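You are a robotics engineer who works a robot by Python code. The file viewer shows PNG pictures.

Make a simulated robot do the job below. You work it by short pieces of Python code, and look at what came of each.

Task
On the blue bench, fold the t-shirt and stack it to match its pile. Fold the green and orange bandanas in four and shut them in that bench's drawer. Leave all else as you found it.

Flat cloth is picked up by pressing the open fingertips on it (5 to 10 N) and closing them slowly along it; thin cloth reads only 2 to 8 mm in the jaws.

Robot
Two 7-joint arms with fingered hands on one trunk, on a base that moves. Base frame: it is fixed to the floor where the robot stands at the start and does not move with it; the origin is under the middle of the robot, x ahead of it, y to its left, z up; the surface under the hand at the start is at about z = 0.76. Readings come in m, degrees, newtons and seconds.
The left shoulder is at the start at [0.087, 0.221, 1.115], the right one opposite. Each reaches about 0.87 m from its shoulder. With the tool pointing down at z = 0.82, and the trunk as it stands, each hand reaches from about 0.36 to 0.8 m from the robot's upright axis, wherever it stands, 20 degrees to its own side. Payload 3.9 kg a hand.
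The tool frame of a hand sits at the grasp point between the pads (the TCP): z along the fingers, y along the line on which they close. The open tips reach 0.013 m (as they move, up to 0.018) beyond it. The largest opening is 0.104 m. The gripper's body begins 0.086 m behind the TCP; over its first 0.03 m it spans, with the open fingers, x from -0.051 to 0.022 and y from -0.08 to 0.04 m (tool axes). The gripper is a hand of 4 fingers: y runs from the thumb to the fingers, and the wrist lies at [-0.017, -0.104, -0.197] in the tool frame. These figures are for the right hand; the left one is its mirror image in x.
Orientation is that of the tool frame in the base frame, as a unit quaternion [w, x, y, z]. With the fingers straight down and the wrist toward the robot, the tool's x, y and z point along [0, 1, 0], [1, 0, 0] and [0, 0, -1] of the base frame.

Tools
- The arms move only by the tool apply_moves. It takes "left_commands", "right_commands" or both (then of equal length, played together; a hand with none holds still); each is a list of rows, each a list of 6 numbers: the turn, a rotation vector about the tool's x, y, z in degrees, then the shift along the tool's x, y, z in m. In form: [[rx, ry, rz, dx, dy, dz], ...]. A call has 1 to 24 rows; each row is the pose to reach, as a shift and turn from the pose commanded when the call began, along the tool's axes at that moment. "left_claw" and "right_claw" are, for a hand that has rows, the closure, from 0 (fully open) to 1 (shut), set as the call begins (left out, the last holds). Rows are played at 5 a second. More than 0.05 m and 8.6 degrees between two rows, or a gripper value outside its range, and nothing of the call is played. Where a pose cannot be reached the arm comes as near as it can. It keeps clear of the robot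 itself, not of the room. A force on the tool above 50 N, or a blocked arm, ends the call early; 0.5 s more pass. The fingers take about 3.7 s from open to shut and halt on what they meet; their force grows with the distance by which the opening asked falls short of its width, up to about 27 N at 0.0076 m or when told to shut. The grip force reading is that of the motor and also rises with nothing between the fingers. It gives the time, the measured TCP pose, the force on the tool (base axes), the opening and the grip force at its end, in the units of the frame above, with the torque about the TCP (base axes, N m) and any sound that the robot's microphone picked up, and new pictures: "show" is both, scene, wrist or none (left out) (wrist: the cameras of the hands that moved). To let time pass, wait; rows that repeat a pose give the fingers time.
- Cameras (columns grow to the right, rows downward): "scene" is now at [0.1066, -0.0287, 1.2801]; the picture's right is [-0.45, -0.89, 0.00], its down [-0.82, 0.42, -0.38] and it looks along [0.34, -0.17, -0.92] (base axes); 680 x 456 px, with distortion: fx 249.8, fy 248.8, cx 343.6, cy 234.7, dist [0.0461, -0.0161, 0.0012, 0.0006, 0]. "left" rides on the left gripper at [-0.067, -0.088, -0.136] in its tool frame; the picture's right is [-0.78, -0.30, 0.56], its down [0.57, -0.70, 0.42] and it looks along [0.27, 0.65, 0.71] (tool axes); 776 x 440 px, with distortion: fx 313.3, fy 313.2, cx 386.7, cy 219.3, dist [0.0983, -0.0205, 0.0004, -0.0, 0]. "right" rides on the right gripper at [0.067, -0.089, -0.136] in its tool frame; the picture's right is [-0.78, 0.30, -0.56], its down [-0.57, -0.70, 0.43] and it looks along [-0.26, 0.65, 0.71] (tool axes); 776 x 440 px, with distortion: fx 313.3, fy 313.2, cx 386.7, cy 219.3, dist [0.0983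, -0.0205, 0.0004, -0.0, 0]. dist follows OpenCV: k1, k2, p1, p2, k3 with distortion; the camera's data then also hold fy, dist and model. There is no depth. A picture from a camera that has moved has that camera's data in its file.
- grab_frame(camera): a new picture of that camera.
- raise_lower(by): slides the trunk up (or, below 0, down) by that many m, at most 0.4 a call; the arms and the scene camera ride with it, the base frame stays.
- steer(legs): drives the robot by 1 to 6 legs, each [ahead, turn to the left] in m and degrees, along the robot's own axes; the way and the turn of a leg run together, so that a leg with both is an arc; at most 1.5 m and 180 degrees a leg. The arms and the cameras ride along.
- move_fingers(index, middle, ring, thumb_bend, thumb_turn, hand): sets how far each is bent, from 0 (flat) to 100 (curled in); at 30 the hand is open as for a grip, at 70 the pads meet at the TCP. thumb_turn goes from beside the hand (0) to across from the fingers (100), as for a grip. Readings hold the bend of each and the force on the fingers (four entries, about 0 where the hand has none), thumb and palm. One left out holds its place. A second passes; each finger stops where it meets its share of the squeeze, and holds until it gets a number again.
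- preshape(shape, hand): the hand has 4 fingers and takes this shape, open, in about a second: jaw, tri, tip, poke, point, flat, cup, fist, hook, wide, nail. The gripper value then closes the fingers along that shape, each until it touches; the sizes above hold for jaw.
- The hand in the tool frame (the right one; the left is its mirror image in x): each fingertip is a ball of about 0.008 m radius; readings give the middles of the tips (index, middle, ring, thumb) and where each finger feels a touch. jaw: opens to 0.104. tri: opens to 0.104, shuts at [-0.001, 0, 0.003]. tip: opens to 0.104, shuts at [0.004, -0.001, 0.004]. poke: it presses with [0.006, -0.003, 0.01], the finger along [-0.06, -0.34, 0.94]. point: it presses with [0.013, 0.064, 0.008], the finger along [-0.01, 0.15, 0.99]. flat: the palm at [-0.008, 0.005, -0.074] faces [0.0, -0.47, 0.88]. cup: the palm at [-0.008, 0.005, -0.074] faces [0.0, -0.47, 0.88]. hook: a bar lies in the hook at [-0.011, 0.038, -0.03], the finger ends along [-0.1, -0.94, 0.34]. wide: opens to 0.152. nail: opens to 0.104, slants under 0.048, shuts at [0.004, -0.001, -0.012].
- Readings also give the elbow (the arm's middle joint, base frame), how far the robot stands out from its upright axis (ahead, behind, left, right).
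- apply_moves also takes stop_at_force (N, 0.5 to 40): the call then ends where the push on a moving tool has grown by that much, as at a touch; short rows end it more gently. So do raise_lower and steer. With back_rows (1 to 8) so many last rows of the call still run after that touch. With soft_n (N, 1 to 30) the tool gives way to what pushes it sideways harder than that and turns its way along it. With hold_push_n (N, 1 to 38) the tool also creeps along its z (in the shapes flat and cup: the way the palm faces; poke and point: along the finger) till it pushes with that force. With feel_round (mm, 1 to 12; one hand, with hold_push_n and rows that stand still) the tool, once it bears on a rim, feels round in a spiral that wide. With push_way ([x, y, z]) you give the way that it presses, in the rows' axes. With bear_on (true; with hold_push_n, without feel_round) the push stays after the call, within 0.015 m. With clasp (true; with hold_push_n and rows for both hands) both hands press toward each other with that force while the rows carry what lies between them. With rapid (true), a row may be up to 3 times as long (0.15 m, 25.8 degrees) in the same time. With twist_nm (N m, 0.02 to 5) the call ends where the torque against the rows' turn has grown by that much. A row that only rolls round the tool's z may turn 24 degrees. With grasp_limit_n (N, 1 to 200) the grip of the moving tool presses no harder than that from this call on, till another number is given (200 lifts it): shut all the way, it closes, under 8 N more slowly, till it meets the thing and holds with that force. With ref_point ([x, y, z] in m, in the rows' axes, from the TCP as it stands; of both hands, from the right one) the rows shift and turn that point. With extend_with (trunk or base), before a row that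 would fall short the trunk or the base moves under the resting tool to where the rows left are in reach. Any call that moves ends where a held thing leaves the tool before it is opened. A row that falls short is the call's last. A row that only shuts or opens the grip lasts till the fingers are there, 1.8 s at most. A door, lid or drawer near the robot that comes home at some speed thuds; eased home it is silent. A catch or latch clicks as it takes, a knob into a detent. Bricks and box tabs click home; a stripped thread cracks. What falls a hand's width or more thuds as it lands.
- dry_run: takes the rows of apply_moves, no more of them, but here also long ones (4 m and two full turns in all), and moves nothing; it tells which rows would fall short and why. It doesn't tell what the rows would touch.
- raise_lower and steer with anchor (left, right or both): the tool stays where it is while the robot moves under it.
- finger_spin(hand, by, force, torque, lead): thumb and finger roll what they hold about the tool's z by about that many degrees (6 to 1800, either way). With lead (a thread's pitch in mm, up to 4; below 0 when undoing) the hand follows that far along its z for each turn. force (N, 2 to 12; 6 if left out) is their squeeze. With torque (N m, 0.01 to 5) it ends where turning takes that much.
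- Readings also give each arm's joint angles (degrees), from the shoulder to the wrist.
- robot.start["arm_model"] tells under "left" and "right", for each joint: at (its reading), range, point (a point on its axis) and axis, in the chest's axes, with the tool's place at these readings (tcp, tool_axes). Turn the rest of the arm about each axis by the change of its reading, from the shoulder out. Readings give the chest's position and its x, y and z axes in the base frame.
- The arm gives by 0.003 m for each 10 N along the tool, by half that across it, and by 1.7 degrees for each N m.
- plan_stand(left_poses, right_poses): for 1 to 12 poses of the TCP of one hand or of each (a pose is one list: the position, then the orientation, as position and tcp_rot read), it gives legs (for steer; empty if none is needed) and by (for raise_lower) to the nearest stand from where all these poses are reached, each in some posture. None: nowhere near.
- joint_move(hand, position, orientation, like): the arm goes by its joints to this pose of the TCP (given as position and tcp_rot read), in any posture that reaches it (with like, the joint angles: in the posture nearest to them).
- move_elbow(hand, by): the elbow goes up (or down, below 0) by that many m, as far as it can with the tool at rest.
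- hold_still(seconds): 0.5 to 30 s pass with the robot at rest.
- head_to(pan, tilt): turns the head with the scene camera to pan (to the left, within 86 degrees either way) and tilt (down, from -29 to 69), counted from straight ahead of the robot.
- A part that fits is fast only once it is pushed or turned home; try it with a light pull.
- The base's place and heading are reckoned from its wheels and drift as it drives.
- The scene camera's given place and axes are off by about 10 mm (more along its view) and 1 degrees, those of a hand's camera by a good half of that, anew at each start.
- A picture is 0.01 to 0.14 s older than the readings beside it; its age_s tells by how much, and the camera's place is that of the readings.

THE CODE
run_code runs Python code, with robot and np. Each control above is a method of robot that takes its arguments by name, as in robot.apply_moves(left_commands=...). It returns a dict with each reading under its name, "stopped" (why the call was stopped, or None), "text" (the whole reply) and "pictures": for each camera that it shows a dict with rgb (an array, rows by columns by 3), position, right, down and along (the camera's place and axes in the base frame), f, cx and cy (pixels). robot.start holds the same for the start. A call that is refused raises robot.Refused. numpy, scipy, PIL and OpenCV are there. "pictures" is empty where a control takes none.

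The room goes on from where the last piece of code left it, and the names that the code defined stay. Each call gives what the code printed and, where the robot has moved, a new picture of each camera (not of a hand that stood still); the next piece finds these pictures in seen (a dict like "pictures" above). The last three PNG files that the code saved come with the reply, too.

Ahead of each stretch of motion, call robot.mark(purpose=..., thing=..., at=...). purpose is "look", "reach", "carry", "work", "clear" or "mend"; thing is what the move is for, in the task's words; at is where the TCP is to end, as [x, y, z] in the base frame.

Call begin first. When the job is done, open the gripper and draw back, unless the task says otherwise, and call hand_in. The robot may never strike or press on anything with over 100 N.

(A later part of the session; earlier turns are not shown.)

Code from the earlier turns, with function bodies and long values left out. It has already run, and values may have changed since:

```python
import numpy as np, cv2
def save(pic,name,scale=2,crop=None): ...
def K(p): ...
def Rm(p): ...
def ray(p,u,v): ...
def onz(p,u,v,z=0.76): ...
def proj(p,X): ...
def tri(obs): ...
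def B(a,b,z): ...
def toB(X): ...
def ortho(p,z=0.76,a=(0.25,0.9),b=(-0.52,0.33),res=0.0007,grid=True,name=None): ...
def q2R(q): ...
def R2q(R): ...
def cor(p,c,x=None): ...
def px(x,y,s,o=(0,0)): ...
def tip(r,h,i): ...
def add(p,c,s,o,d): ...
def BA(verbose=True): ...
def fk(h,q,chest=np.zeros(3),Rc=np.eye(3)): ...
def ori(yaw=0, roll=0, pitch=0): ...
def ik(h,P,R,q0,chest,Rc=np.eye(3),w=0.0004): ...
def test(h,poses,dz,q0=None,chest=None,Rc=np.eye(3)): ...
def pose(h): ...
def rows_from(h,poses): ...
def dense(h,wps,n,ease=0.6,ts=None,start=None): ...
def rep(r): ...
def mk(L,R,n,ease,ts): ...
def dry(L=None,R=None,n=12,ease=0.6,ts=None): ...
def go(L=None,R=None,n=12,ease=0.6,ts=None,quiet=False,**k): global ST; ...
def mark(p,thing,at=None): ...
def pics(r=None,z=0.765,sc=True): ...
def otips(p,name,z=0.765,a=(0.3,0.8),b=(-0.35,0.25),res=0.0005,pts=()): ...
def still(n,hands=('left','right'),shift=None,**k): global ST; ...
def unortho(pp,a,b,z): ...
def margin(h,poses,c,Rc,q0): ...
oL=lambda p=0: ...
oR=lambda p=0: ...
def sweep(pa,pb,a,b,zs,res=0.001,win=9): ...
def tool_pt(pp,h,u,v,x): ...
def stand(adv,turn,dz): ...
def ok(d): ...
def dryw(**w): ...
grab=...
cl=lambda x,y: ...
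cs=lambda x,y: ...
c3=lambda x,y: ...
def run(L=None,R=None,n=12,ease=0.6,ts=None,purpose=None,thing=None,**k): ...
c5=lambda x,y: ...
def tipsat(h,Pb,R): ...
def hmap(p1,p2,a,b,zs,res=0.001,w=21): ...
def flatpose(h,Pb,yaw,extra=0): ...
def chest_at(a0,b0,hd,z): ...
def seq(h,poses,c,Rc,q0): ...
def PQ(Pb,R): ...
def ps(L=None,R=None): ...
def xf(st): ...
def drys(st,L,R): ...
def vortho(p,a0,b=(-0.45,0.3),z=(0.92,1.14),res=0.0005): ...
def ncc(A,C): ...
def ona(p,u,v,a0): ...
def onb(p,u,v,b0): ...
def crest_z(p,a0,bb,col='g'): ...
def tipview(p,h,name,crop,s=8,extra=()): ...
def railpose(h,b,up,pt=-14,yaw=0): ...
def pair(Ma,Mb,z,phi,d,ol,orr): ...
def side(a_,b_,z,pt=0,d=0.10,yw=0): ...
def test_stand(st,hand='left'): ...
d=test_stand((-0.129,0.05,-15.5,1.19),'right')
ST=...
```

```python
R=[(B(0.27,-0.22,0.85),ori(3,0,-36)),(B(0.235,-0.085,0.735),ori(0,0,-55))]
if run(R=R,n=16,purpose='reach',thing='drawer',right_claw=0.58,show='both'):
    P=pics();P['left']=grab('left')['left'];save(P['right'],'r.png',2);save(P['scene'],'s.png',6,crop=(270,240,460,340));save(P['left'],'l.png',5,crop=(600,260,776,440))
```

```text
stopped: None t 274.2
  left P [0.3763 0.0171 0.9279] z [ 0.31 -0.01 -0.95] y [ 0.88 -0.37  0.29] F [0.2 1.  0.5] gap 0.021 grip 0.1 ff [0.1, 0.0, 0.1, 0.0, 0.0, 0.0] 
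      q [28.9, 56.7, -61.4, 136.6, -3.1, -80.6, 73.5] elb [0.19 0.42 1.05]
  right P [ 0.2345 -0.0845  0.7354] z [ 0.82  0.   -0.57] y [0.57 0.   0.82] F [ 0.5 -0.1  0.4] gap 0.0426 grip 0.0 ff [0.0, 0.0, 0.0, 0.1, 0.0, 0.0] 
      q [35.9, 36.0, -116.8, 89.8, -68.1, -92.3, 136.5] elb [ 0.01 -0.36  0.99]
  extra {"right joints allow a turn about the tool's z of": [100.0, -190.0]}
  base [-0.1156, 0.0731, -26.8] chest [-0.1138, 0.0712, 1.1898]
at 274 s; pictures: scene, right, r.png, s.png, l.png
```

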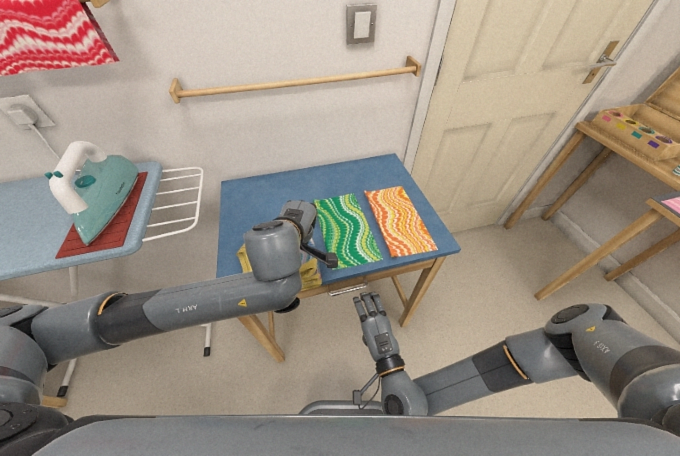

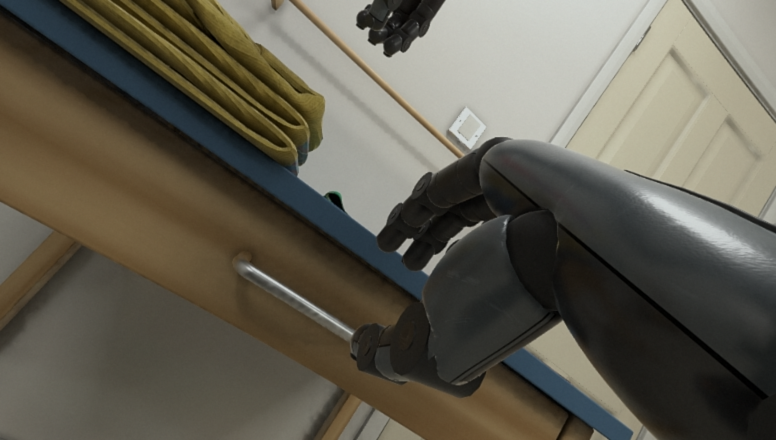

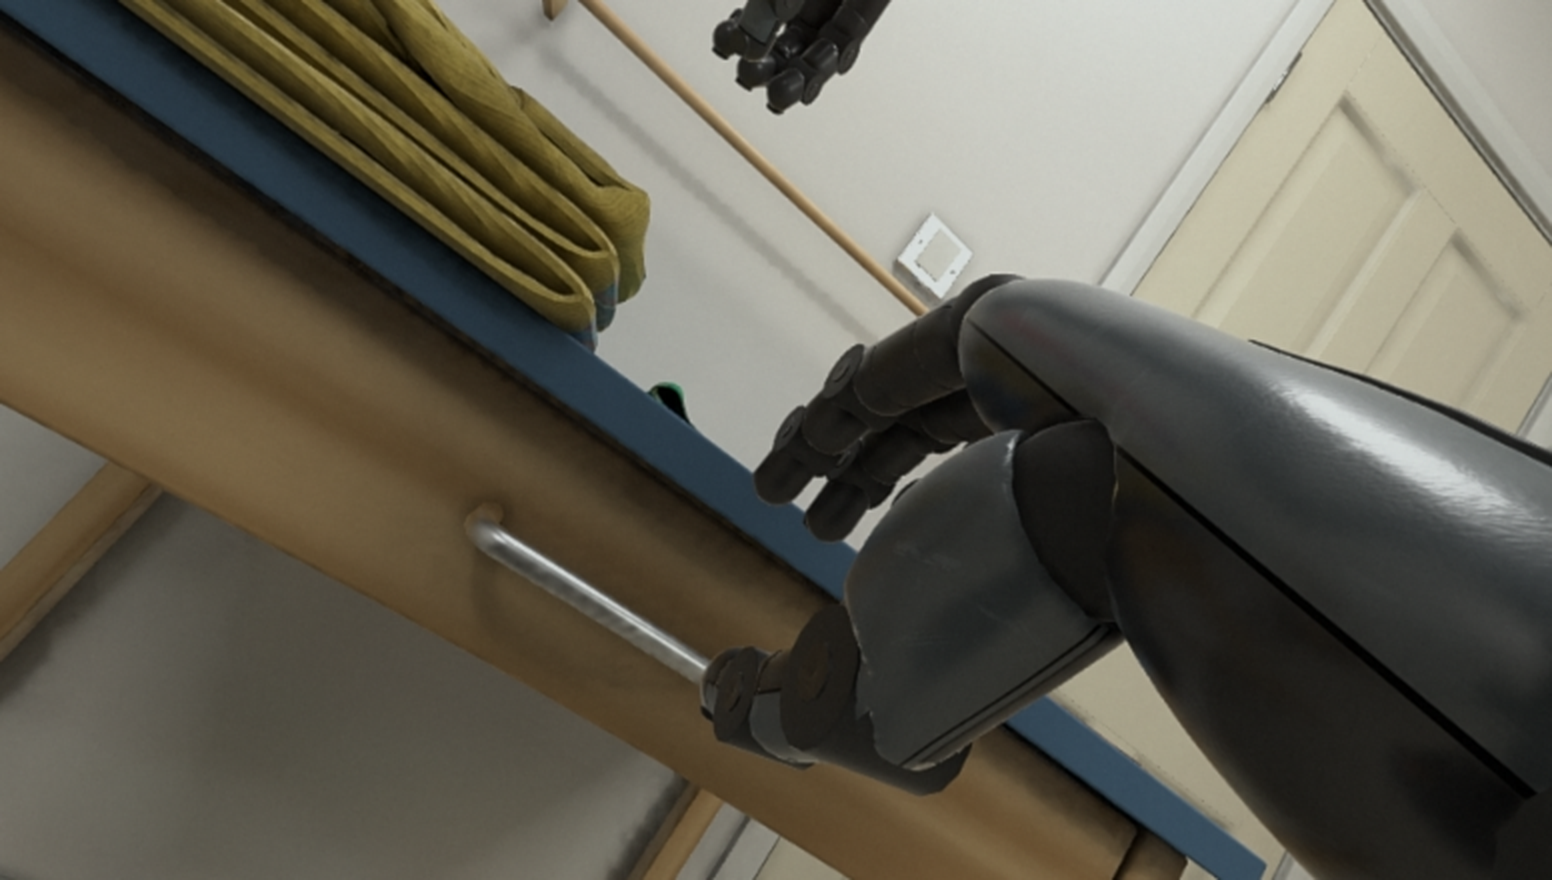

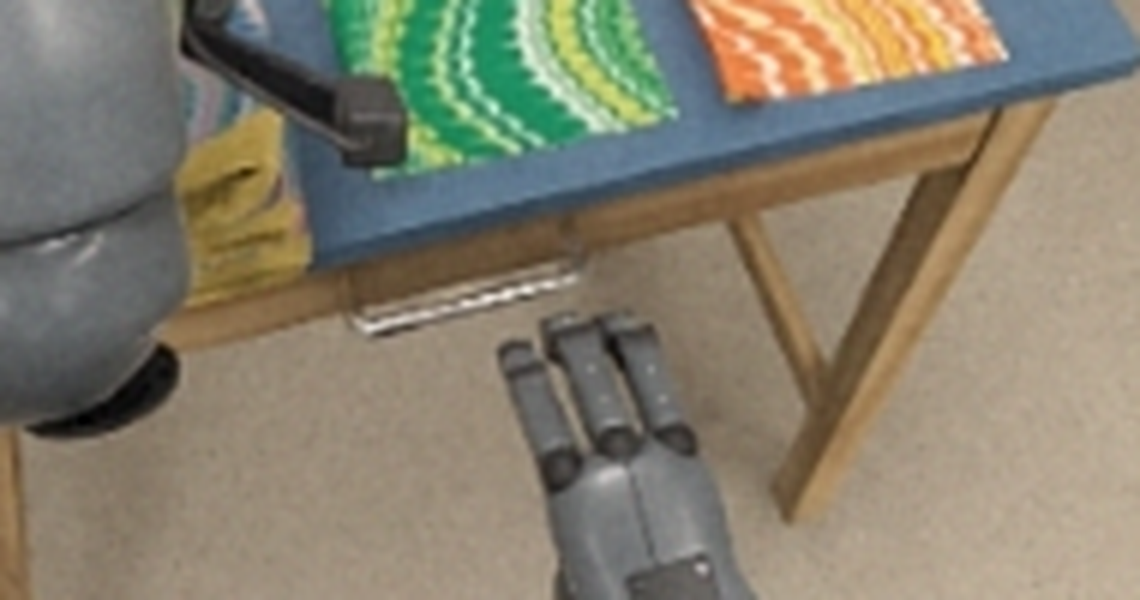

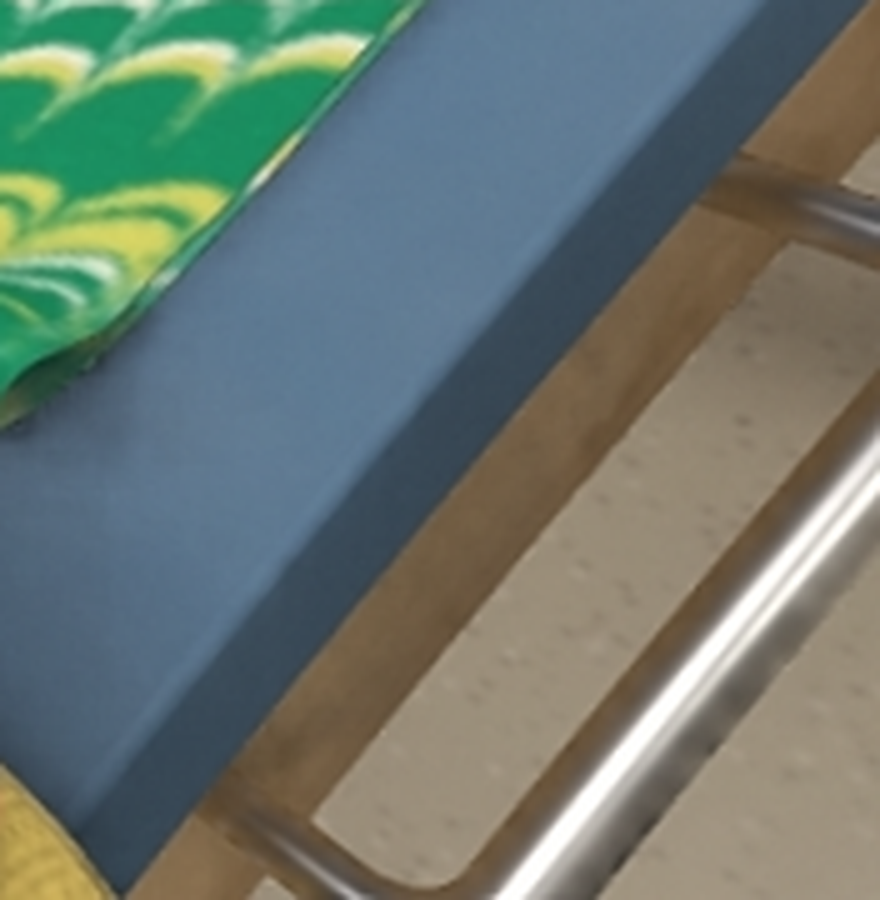

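```python
def line_az(obs):
    A=[];y=[]
    for p,u,v in obs:
        d=toB(ray(p,u,v));o=toB(p['position']);n=np.array([-d[2],d[0]]);n/=np.linalg.norm(n);A.append(n);y.append(n@o[[0,2]])
    s=np.linalg.lstsq(np.array(A),np.array(y),rcond=None)[0];return s.round(4),(np.array(A)@s-y).round(4)
lo=(600,260);so=(270,240)
print('bar',line_az([(P['right'],*px(600,607,2)),(P['left'],*px(700,690,5,lo)),(P['scene'],*px(470,298,6,so))]))
print('front bottom',line_az([(P['right'],*px(400,613,2)),(P['left'],*px(560,520,5,lo)),(P['scene'],*px(700,228,6,so))]))
print('top underside edge',line_az([(P['right'],*px(500,373,2)),(P['left'],*px(480,465,5,lo))]))
for u,v in [(485,540),(595,595),(583,615)]: print(ona(P['right'],*px(u,v,2),0.31).round(4))
print('posts',ona(P['scene'],*px(362,325,6,so),0.31).round(3),ona(P['scene'],*px(578,272,6,so),0.31).round(3))
print('drawer right end',ona(P['right'],*px(1138,832,2),0.345).round(3),'top gap',ona(P['right'],*px(500,388,2),0.345).round(3),'post foot',ona(P['right'],*px(487,516,2),0.345).round(3))
```

```text
bar (array([0.3162, 0.6844]), array([ 0.0011,  0.0044, -0.005 ]))
front bottom (array([0.3484, 0.6372]), array([ 0.0005,  0.0023, -0.0027]))
top underside edge (array([0.3248, 0.7335]), array([-0., -0.]))
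[ 0.31   -0.0174  0.6845]
[ 0.31   -0.0597  0.6875]
[ 0.31   -0.0604  0.6795]
posts [ 0.31  -0.017  0.709] [ 0.31  -0.126  0.709]
drawer right end [ 0.345 -0.381  0.727] top gap [0.345 0.013 0.728] post foot [ 0.345 -0.013  0.684]
at 274 s; pictures: none, as the robot has not moved
```

```python
BAR=np.array([0.316,-0.063,0.684])
def barpose(pull=0,back=0,pt=-66):
    R=ori(0,0,pt);return B(BAR[0]-pull,BAR[1],BAR[2])+R[:,2]*(0.003-back),R
print(dryw(right=[barpose(0,0.04),barpose(),barpose(0.1),barpose(0.2),barpose(0.25),barpose(0.29)]))
print(dryw(right=[barpose(0,0.04),barpose(),barpose(0.1,0,-58),barpose(0.2,0,-48),barpose(0.25,0,-42),barpose(0.29,0,-38)]))
if run(R=[barpose(0,0.045,-63),barpose(0,0.02)],n=7,purpose='reach',thing='drawer',right_claw=0.72,show='both'):
    P1=pics();tipview(P1['right'],'right','r.png',(200,150,520,420),4,extra=[B(BAR[0],b_,BAR[2]) for b_ in (-0.02,-0.04,-0.06)])
```

```text
right hand would fall short: row 6 (row 6: the arm would meet the robot's body; short by 0.008 m and 0.0 degrees; the last pose is in reach with the trunk moved by 0.05 m; with extend_with the robot looks for a place from which the rows are in reach)
False
every row is in reach
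True
stopped: None t 276.0
  left P [0.3763 0.0171 0.9278] z [ 0.31 -0.01 -0.95] y [ 0.88 -0.37  0.29] F [0.4 0.9 0.4] gap 0.021 grip 0.0 ff [0.1, 0.1, 0.0, 0.0, 0.0, 0.0] 
      q [28.9, 56.7, -61.4, 136.6, -3.1, -80.6, 73.5] elb [0.19 0.42 1.05]
  right P [ 0.301  -0.0633  0.6909] z [ 0.91 -0.   -0.4 ] y [ 0.4  -0.    0.91] F [ 0.5 -0.1  0.2] gap 0.0266 grip 0.1 ff [0.1, 0.1, 0.0, 0.1, 0.0, 0.0] 
      q [32.1, 18.5, -113.3, 56.6, -71.1, -92.3, 149.8] elb [ 0.02 -0.28  0.95]
  extra {"right joints allow a turn about the tool's z of": [30.0, -220.0]}
  base [-0.1156, 0.0731, -26.8] chest [-0.1137, 0.0712, 1.1898]
at 276 s; pictures: scene, right, r.png
```

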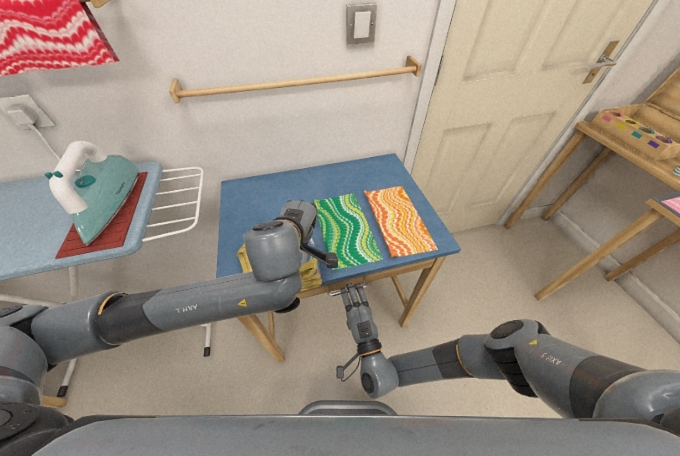

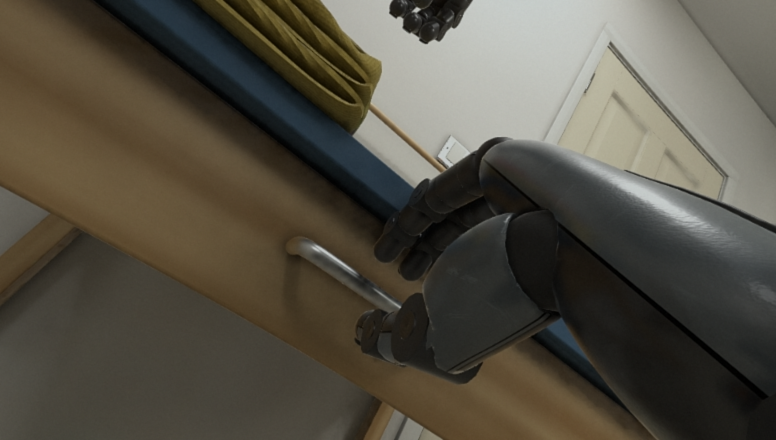

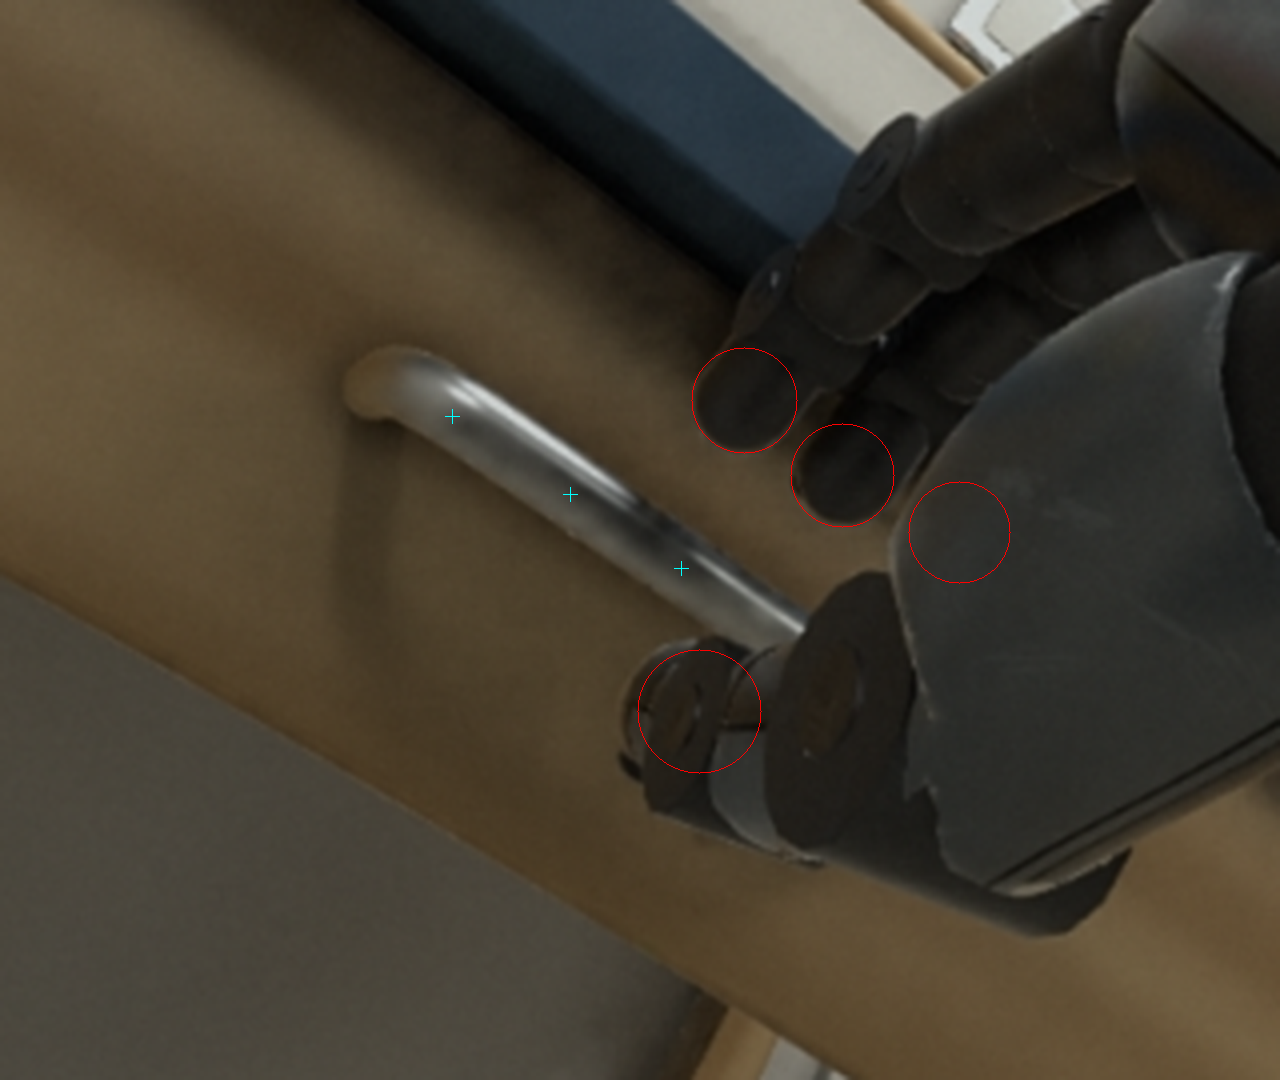

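```python
print('foot',toB(tri([(P['right'],*px(485,518,2)),(P1['right'],*px(375,388,4,(200,150)))])[0]).round(4))
print('bar',line_az([(P['right'],*px(590,605,2)),(P1['right'],*px(570,490,4,(200,150)))]))
if run(R=[barpose(0,0.0)],n=4,purpose='reach',thing='drawer',stop_at_force=6) and ST['stopped'] is None:
    mark('work','drawer',pose('right')[0])
    still(6,hands=('right',),right_claw=1.0,show='both')
P=pics();tipview(P['right'],'right','r.png',(200,150,520,420),4)
print(np.round([toB(tip(ST,'right',i)) for i in range(4)],4))
```

```text
foot [ 0.3424 -0.0121  0.6836]
bar (array([0.3092, 0.6838]), array([0., 0.]))
stopped: None t 277.3
  left P [0.3763 0.0171 0.9278] z [ 0.31 -0.01 -0.95] y [ 0.88 -0.37  0.29] F [0.1 0.9 0.3] gap 0.021 grip 0.1 ff [0.1, 0.1, 0.0, 0.0, 0.1, 0.0] 
      q [28.9, 56.7, -61.4, 136.6, -3.1, -80.6, 73.5] elb [0.19 0.42 1.05]
  right P [ 0.3182 -0.0636  0.6827] z [ 0.91 -0.   -0.41] y [ 0.41 -0.    0.91] F [1.  0.  0.2] gap 0.0266 grip 0.0 ff [0.0, 0.0, 0.0, 0.1, 0.0, 0.0] 
      q [32.2, 16.0, -112.6, 51.3, -70.6, -90.2, 152.2] elb [ 0.02 -0.27  0.94]
  extra {"right joints allow a turn about the tool's z of": [30.0, -320.0]}
  base [-0.1156, 0.0731, -26.8] chest [-0.1138, 0.0712, 1.1898]
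stopped: None t 279.9
  left P [0.3774 0.0171 0.9273] z [ 0.31 -0.   -0.95] y [ 0.88 -0.37  0.29] F [0.2 1.  0.4] gap 0.021 grip 0.0 ff [0.0, 0.1, 0.0, 0.1, 0.0, 0.0] 
      q [28.9, 56.7, -61.3, 136.7, -3.1, -80.6, 73.5] elb [0.19 0.42 1.05]
  right P [ 0.322  -0.0639  0.6797] z [ 0.91 -0.   -0.41] y [ 0.41 -0.    0.91] F [ 8.3  0.8 -0.3] gap 0.0 grip 26.9 ff [13.7, 5.0, 2.6, 0.1, 23.0, 0.0] 
      q [32.2, 15.6, -112.6, 50.3, -70.4, -89.6, 152.8] elb [ 0.02 -0.27  0.94]
  extra {'left_mean force': [0.43, 0.84, 0.47], 'right_mean force': [4.87, -0.61, 0.4], 'right_touch': [[0.009, 0.0058, -0.0047], [-0.0098, 0.0041, -0.0031], [-0.0301, 0.0051, -0.0053], [0.0003, -0.0027, -0.0049]], "right joints allow a turn about the tool's z of": [30.0, -320.0]}
  base [-0.1155, 0.0731, -26.8] chest [-0.1123, 0.0706, 1.1895]
[[ 0.3287 -0.0563  0.6841]
 [ 0.3268 -0.0744  0.6825]
 [ 0.3251 -0.0942  0.6878]
 [ 0.3217 -0.0643  0.6751]]
at 280 s; pictures: scene, right, r.png
```

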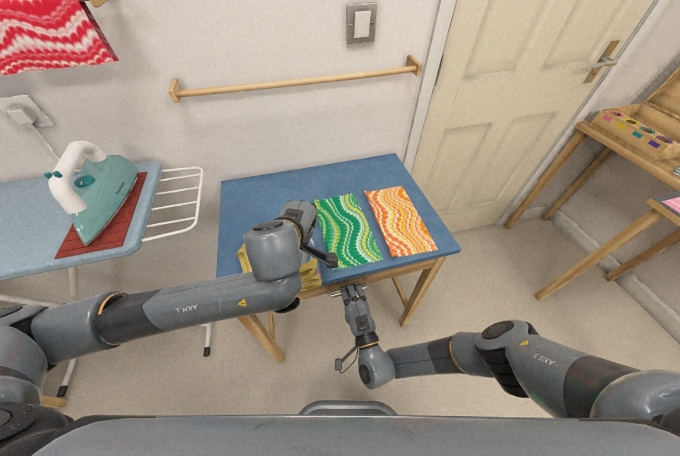

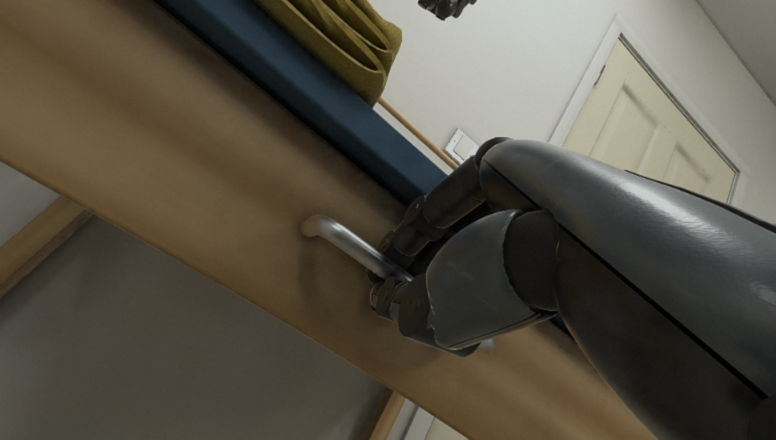

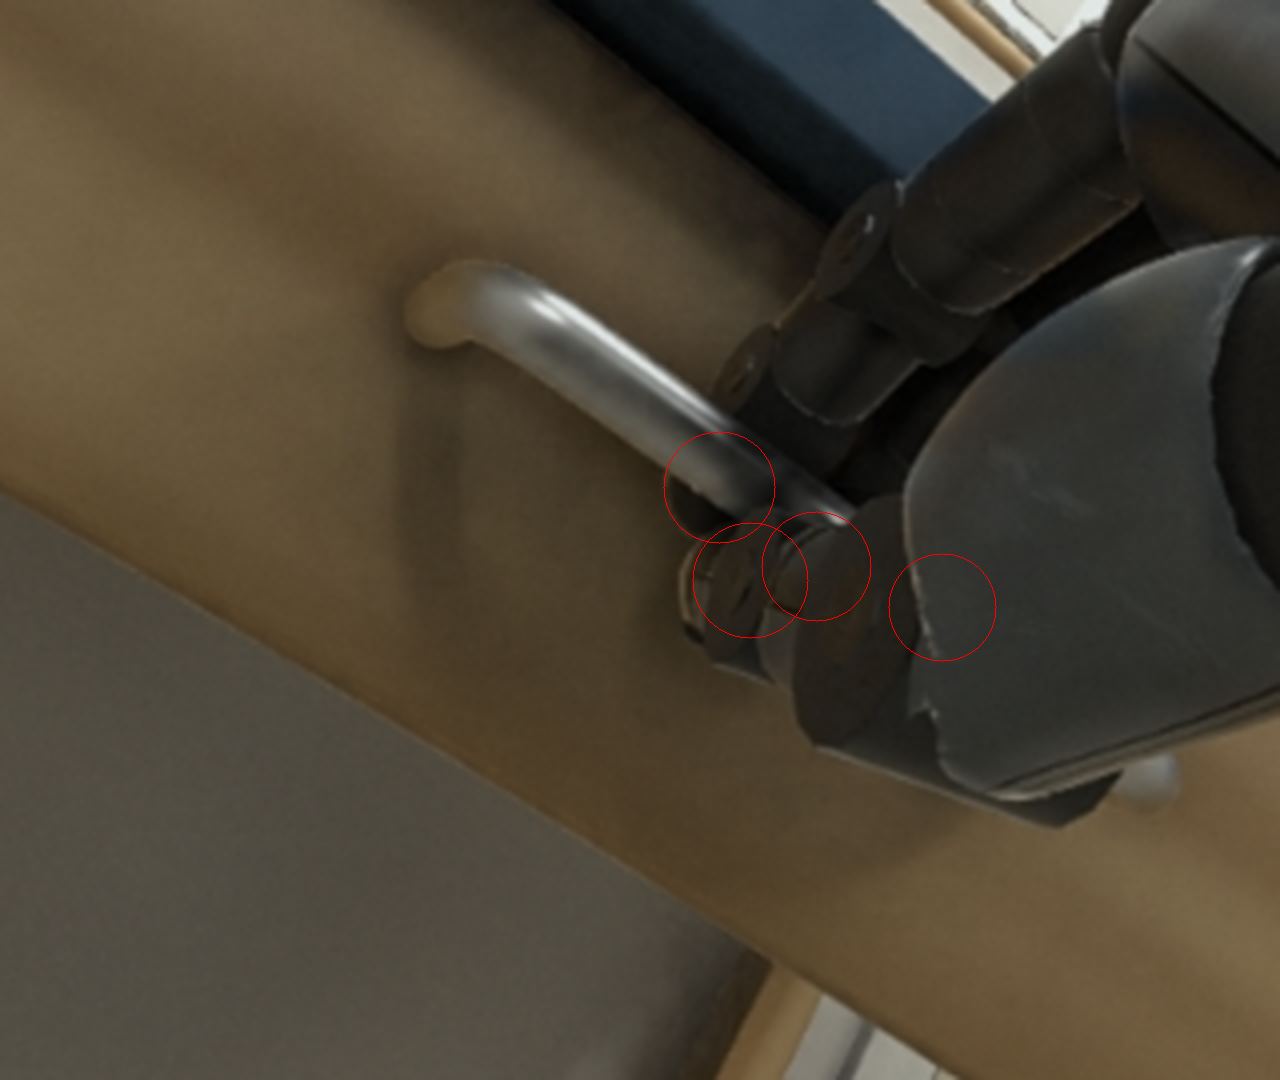

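```python
Pp,Rp=pose('right');PULL0=toB(Pp)
if run(R=[(Pp+B(-0.17,0,0.001),Rp)],n=14,ease=0.8,purpose='work',thing='drawer',soft_n=10,show='both'):
    P=pics();P['left']=grab('left')['left'];save(P['scene'],'s.png',4,crop=(200,200,500,420));save(P['right'],'r.png',2)
print(ST['text'][:400])
```

```text
stopped: None t 283.2
  left P [0.3772 0.0168 0.9272] z [ 0.31 -0.   -0.95] y [ 0.88 -0.37  0.29] F [0.3 0.9 0.5] gap 0.021 grip 0.1 ff [0.1, 0.0, 0.1, 0.0, 0.1, 0.1] 
      q [28.9, 56.7, -61.4, 136.6, -3.1, -80.6, 73.5] elb [0.19 0.42 1.05]
  right P [ 0.152  -0.0647  0.6803] z [ 0.91 -0.01 -0.41] y [0.41 0.   0.91] F [ 8.2 -1.2 -2.2] gap 0.0 grip 26.9 ff [14.0, 5.4, 2.1, 0.0, 24.5, 0.0] 
      q [20.4, 24.0, -117.7, 64.6, -80.3, -104.8, 144.4] elb [-0.05 -0.3   0.93]
  extra {'right_touch': [[0.0076, 0.0061, -0.0058], [-0.0109, 0.0039, -0.0032], [-0.0296, 0.0048, -0.0053], [-0.0002, -0.0026, -0.0044]], "right joints allow a turn about the tool's z of": [30.0, -260.0]}
  base [-0.1155, 0.0731, -26.8] chest [-0.1125, 0.0703, 1.1895]
t: 283.2
left_position: [0.3727, -0.0607, 0.9272]
left_tcp_rot: [0.103, 0.87, 0.467, 0.119]
left_wrist_force: [0.5, 0.8, 0.5]
left_wrist_torque: [-0.06, 0.1, -0.09]
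left_finger_gap: 0.021
left_gripper_force: 0.1
left_shape: jaw
left_bend: [62.0, 62.0, 62.0, 62.0, 100.0]
left_finger forces: [0.1, 0.0, 0.1, 0.0, 0.1, 0.1]
left_fingertips: [[-0.0075, 0.0174, 0.004], [0.0108, 0.0183, 0.0041], [0.0312,
at 283 s; pictures: scene, right, s.png, r.png
```

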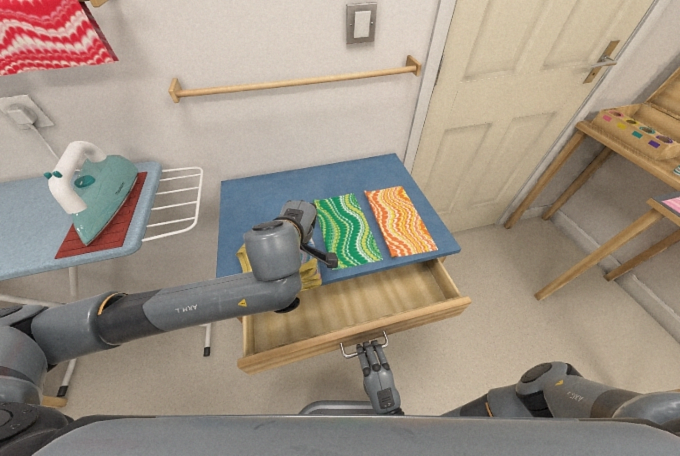

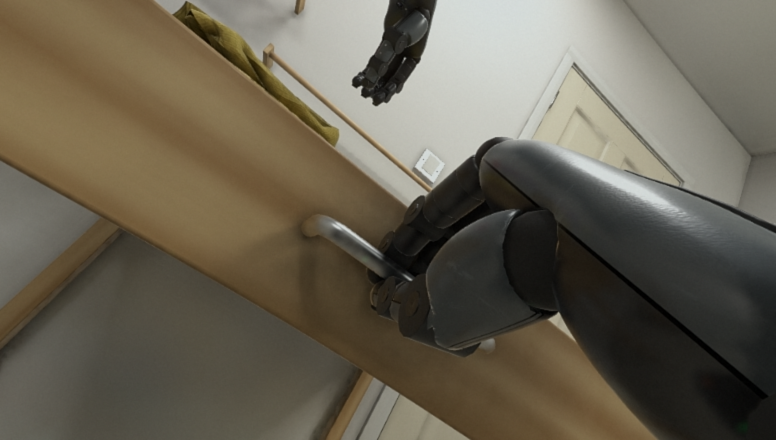

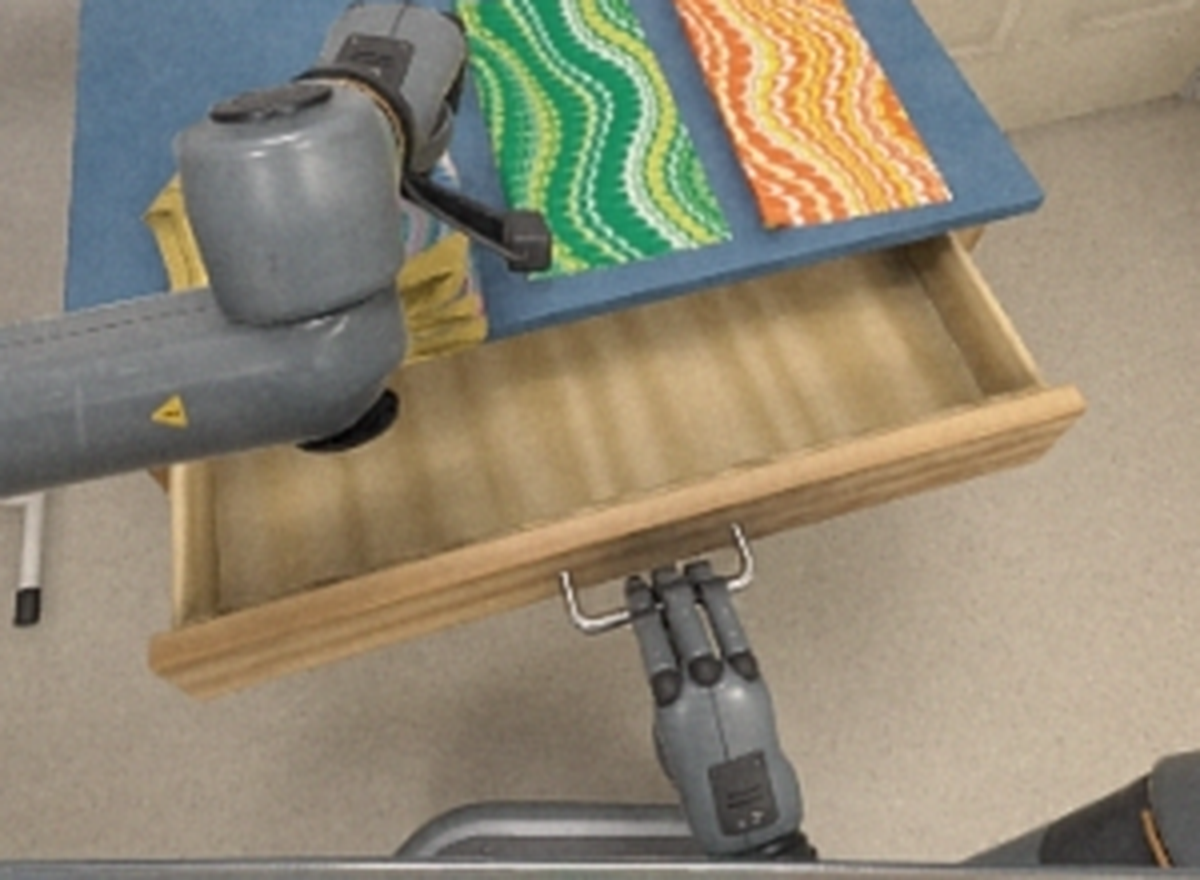

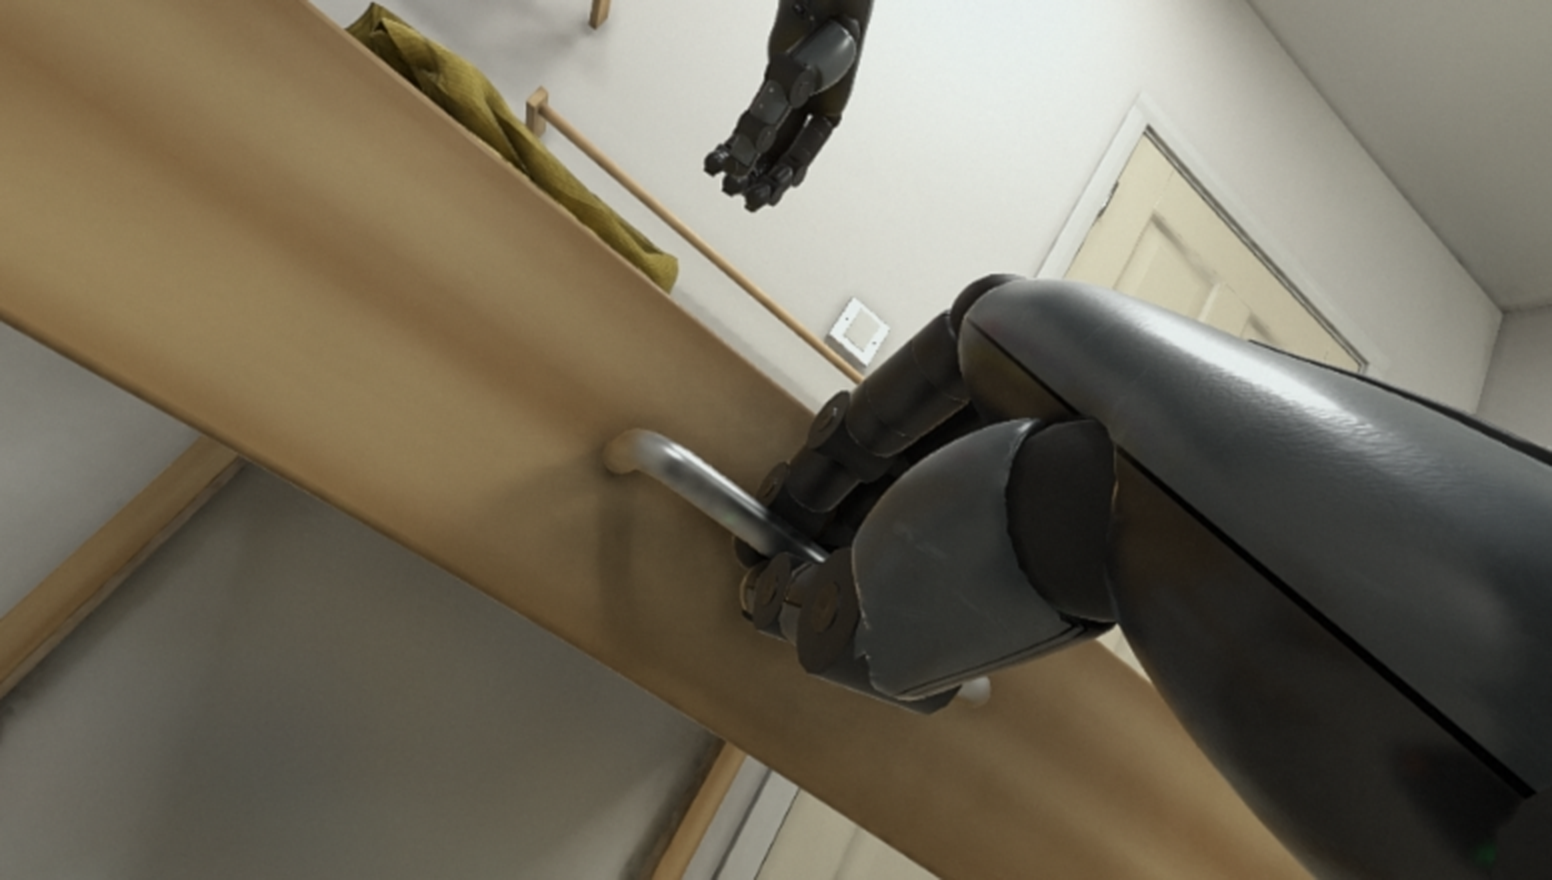

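```python
Pp,Rp=pose('right');bar=Pp-0.008*Rp[:,2]
def bp(pull,pt):
    R=ori(0,0,pt);return bar+B(-pull,0,0)+0.008*R[:,2],R
for pe in (-60,-55,-50,-45):
    print(pe,end=' ');g=dryw(right=[bp(0.055,(-66+pe)/2),bp(0.11,pe),(bp(0.11,pe)[0]-0.03*bp(0.11,pe)[1][:,2],bp(0.11,pe)[1]),(B(0.03,-0.09,0.775),ori(5,0,-42)),(B(0.2,-0.16,0.83),ori(15,0,-25))])
```

```text
-60 every row is in reach
-55 every row is in reach
-50 right hand would fall short: row 3 (row 3: the arm would meet the robot's body; short by 0.02 m and 0.0 degrees; another posture of the arm reaches the last pose; with extend_with the robot looks for a place from which the rows are in reach)
-45 right hand would fall short: row 3 (row 3: the arm would meet the robot's body; short by 0.012 m and 0.0 degrees; another posture of the arm reaches the last pose; with extend_with the robot looks for a place from which the rows are in reach)
at 283 s; pictures: scene
```

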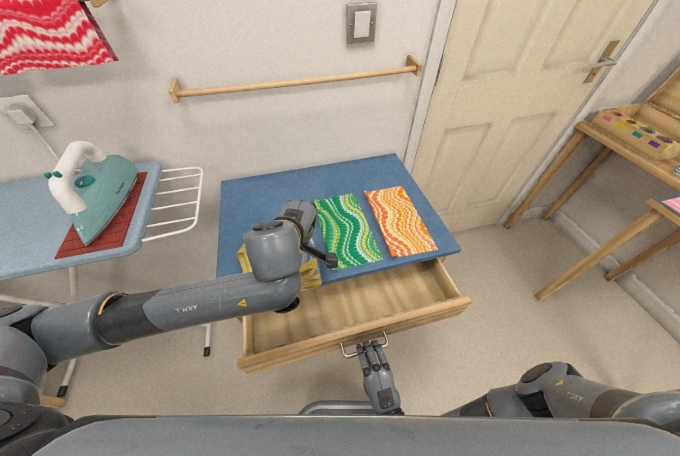

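```python
if run(R=[bp(0.105,-58)],n=10,ease=0.3,purpose='work',thing='drawer',stop_at_force=12,soft_n=10,show='both'):
    P=pics();save(P['scene'],'s.png',4,crop=(200,200,500,430))
print(ST['text'][:200])
```

```text
stopped: None t 287.8
  left P [0.377  0.0166 0.9274] z [ 0.31 -0.   -0.95] y [ 0.88 -0.37  0.29] F [0.1 0.7 0.4] gap 0.021 grip 0.1 ff [0.0, 0.0, 0.0, 0.1, 0.0, 0.1] 
      q [28.9, 56.7, -61.4, 136.6, -3.1, -80.6, 73.5] elb [0.19 0.42 1.05]
  right P [ 0.0473 -0.0647  0.6793] z [ 0.85 -0.   -0.53] y [0.53 0.   0.85] F [ 8.1 -2.  -1.4] gap 0.0 grip 26.6 ff [14.2, 4.9, 1.8, 0.1, 23.2, 0.0] 
      q [13.1, 29.5, -122.1, 73.2, -83.8, -107.8, 139.5] elb [-0.09 -0.32  0.93]
  extra {'right_touch': [[0.0078, 0.0059, -0.0056], [-0.0091, 0.003, -0.0022], [-0.0302, 0.0054, -0.005], [-0.001, -0.0012, -0.0049]], "right joints allow a turn about the tool's z of": [0.0, -240.0]}
  base [-0.1155, 0.0731, -26.8] chest [-0.1132, 0.0702, 1.1897]
t: 287.8
left_position: [0.3724, -0.0608, 0.9274]
left_tcp_rot: [0.103, 0.87, 0.467, 0.119]
left_wrist_force: [0.2, 0.7, 0.4]
left_wrist_torque: [-0.06, 0.05, -0.07]
left_finger_gap: 0.021
left_grippe
at 288 s; pictures: scene, right, s.png
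```

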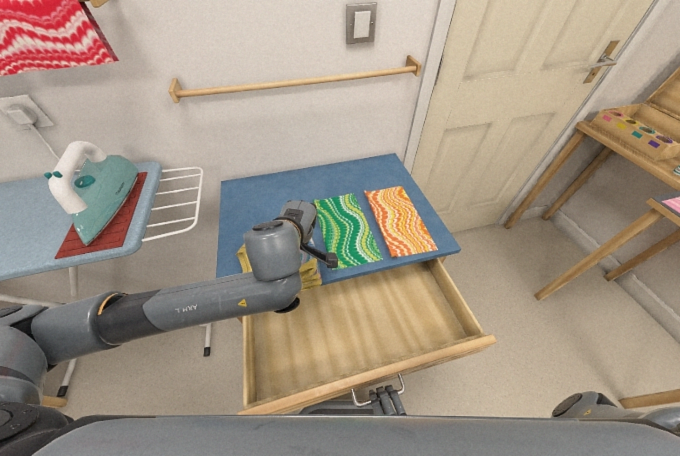

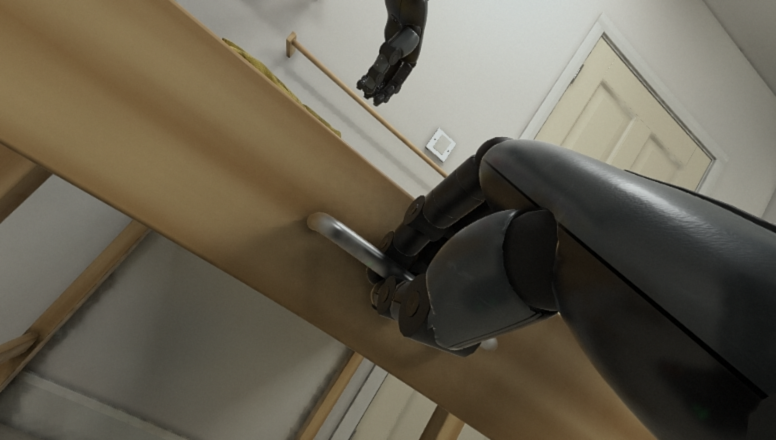

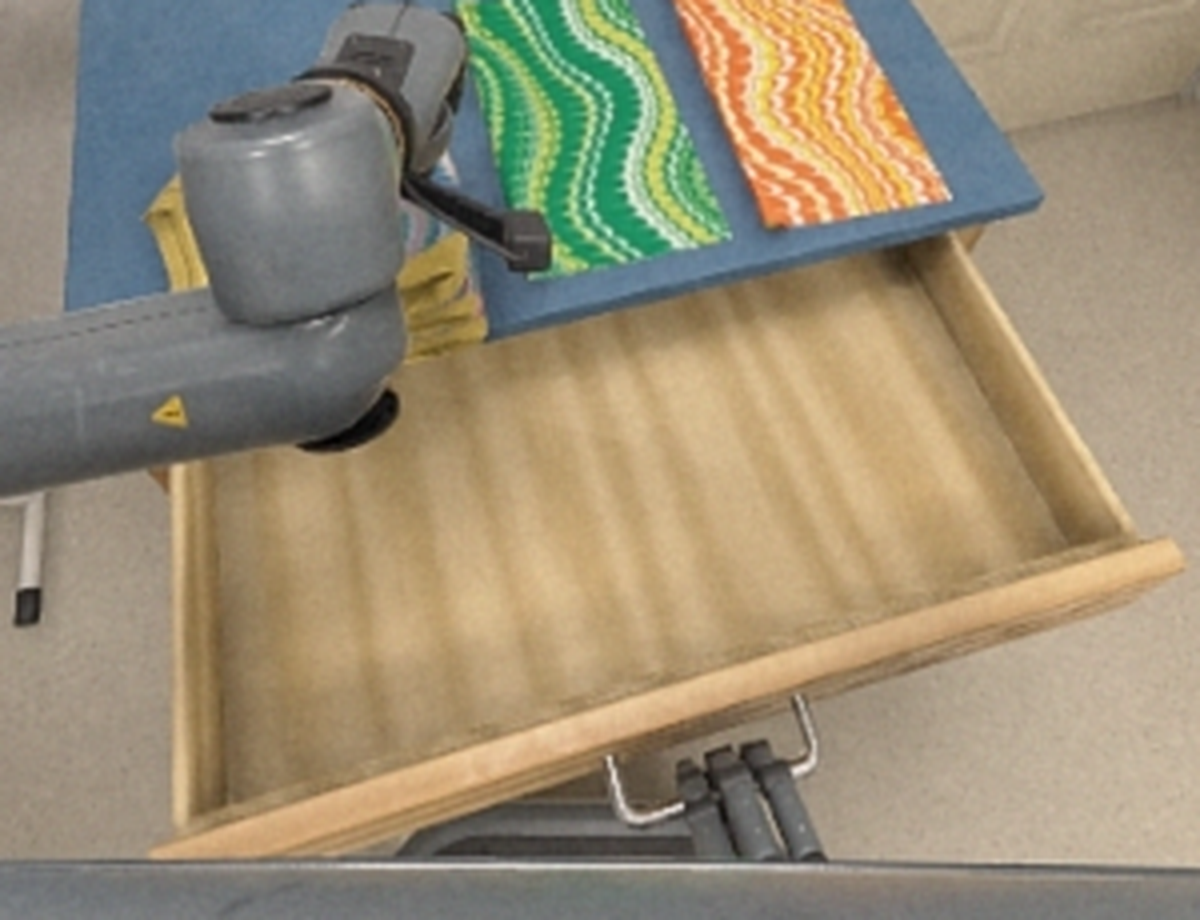

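```python
def side(a_,b_,z,pt=0,d=0.098,yw=0,y0=22,r0=5):
    u=np.array([-np.sin(np.radians(yw)),np.cos(np.radians(yw))])*d/2
    return (B(a_+u[0],b_+u[1],z),ori(-y0+yw,-r0,pt)),(B(a_-u[0],b_-u[1],z),ori(y0+yw,r0,pt))
Pp,Rp=pose('right');PULL1=toB(Pp)
Rw=[(Pp-0.025*Rp[:,2],Rp),(B(0.03,-0.085,0.775),ori(4,0,-45)),(B(0.19,-0.15,0.835),ori(14,2,-26)),(B(0.40,-0.17,0.85),ori(20,4,-8)),side(0.502,-0.111,0.83)[1]]
Lw=[(B(0.38,0.016,0.927),ori(-22,0,-18)),(B(0.39,0.012,0.925),ori(-22,0,-17)),(B(0.43,-0.005,0.915),ori(-22,-2,-12)),(B(0.48,-0.045,0.88),ori(-22,-4,-4)),side(0.502,-0.111,0.83)[0]]
tsl=[0.08,0.27,0.55,0.82,1]
d=dry(L=Lw,R=Rw,n=24,ease=0.4,ts=tsl)
print(dryw(left=[w for w in Lw]+[side(0.502,-0.111,0.775)[0]],right=[w for w in Rw]+[side(0.502,-0.111,0.775)[1]]))
dr=dense('right',Rw,24,0.4,tsl);print(np.round([toB(x[0]) for x in dr[:12]],3))
```

```text
every row is in reach
left fingertips at the last pose, as now bent (base frame): [[0.489, -0.18, 0.829], [0.499, -0.164, 0.827], [0.51, -0.147, 0.829], [0.462, -0.153, 0.828]]
right fingertips at the last pose, as now bent (base frame): [[0.46, -0.248, 0.828], [0.461, -0.266, 0.827], [0.47, -0.284, 0.83], [0.452, -0.258, 0.83]]
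every row is in reach
True
[[ 0.038 -0.064  0.682]
 [ 0.029 -0.065  0.688]
 [ 0.026 -0.065  0.696]
 [ 0.026 -0.067  0.71 ]
 [ 0.027 -0.071  0.729]
 [ 0.028 -0.076  0.751]
 [ 0.03  -0.083  0.771]
 [ 0.035 -0.091  0.785]
 [ 0.053 -0.102  0.798]
 [ 0.082 -0.115  0.81 ]
 [ 0.117 -0.129  0.821]
 [ 0.155 -0.141  0.829]]
at 288 s; pictures: scene
```

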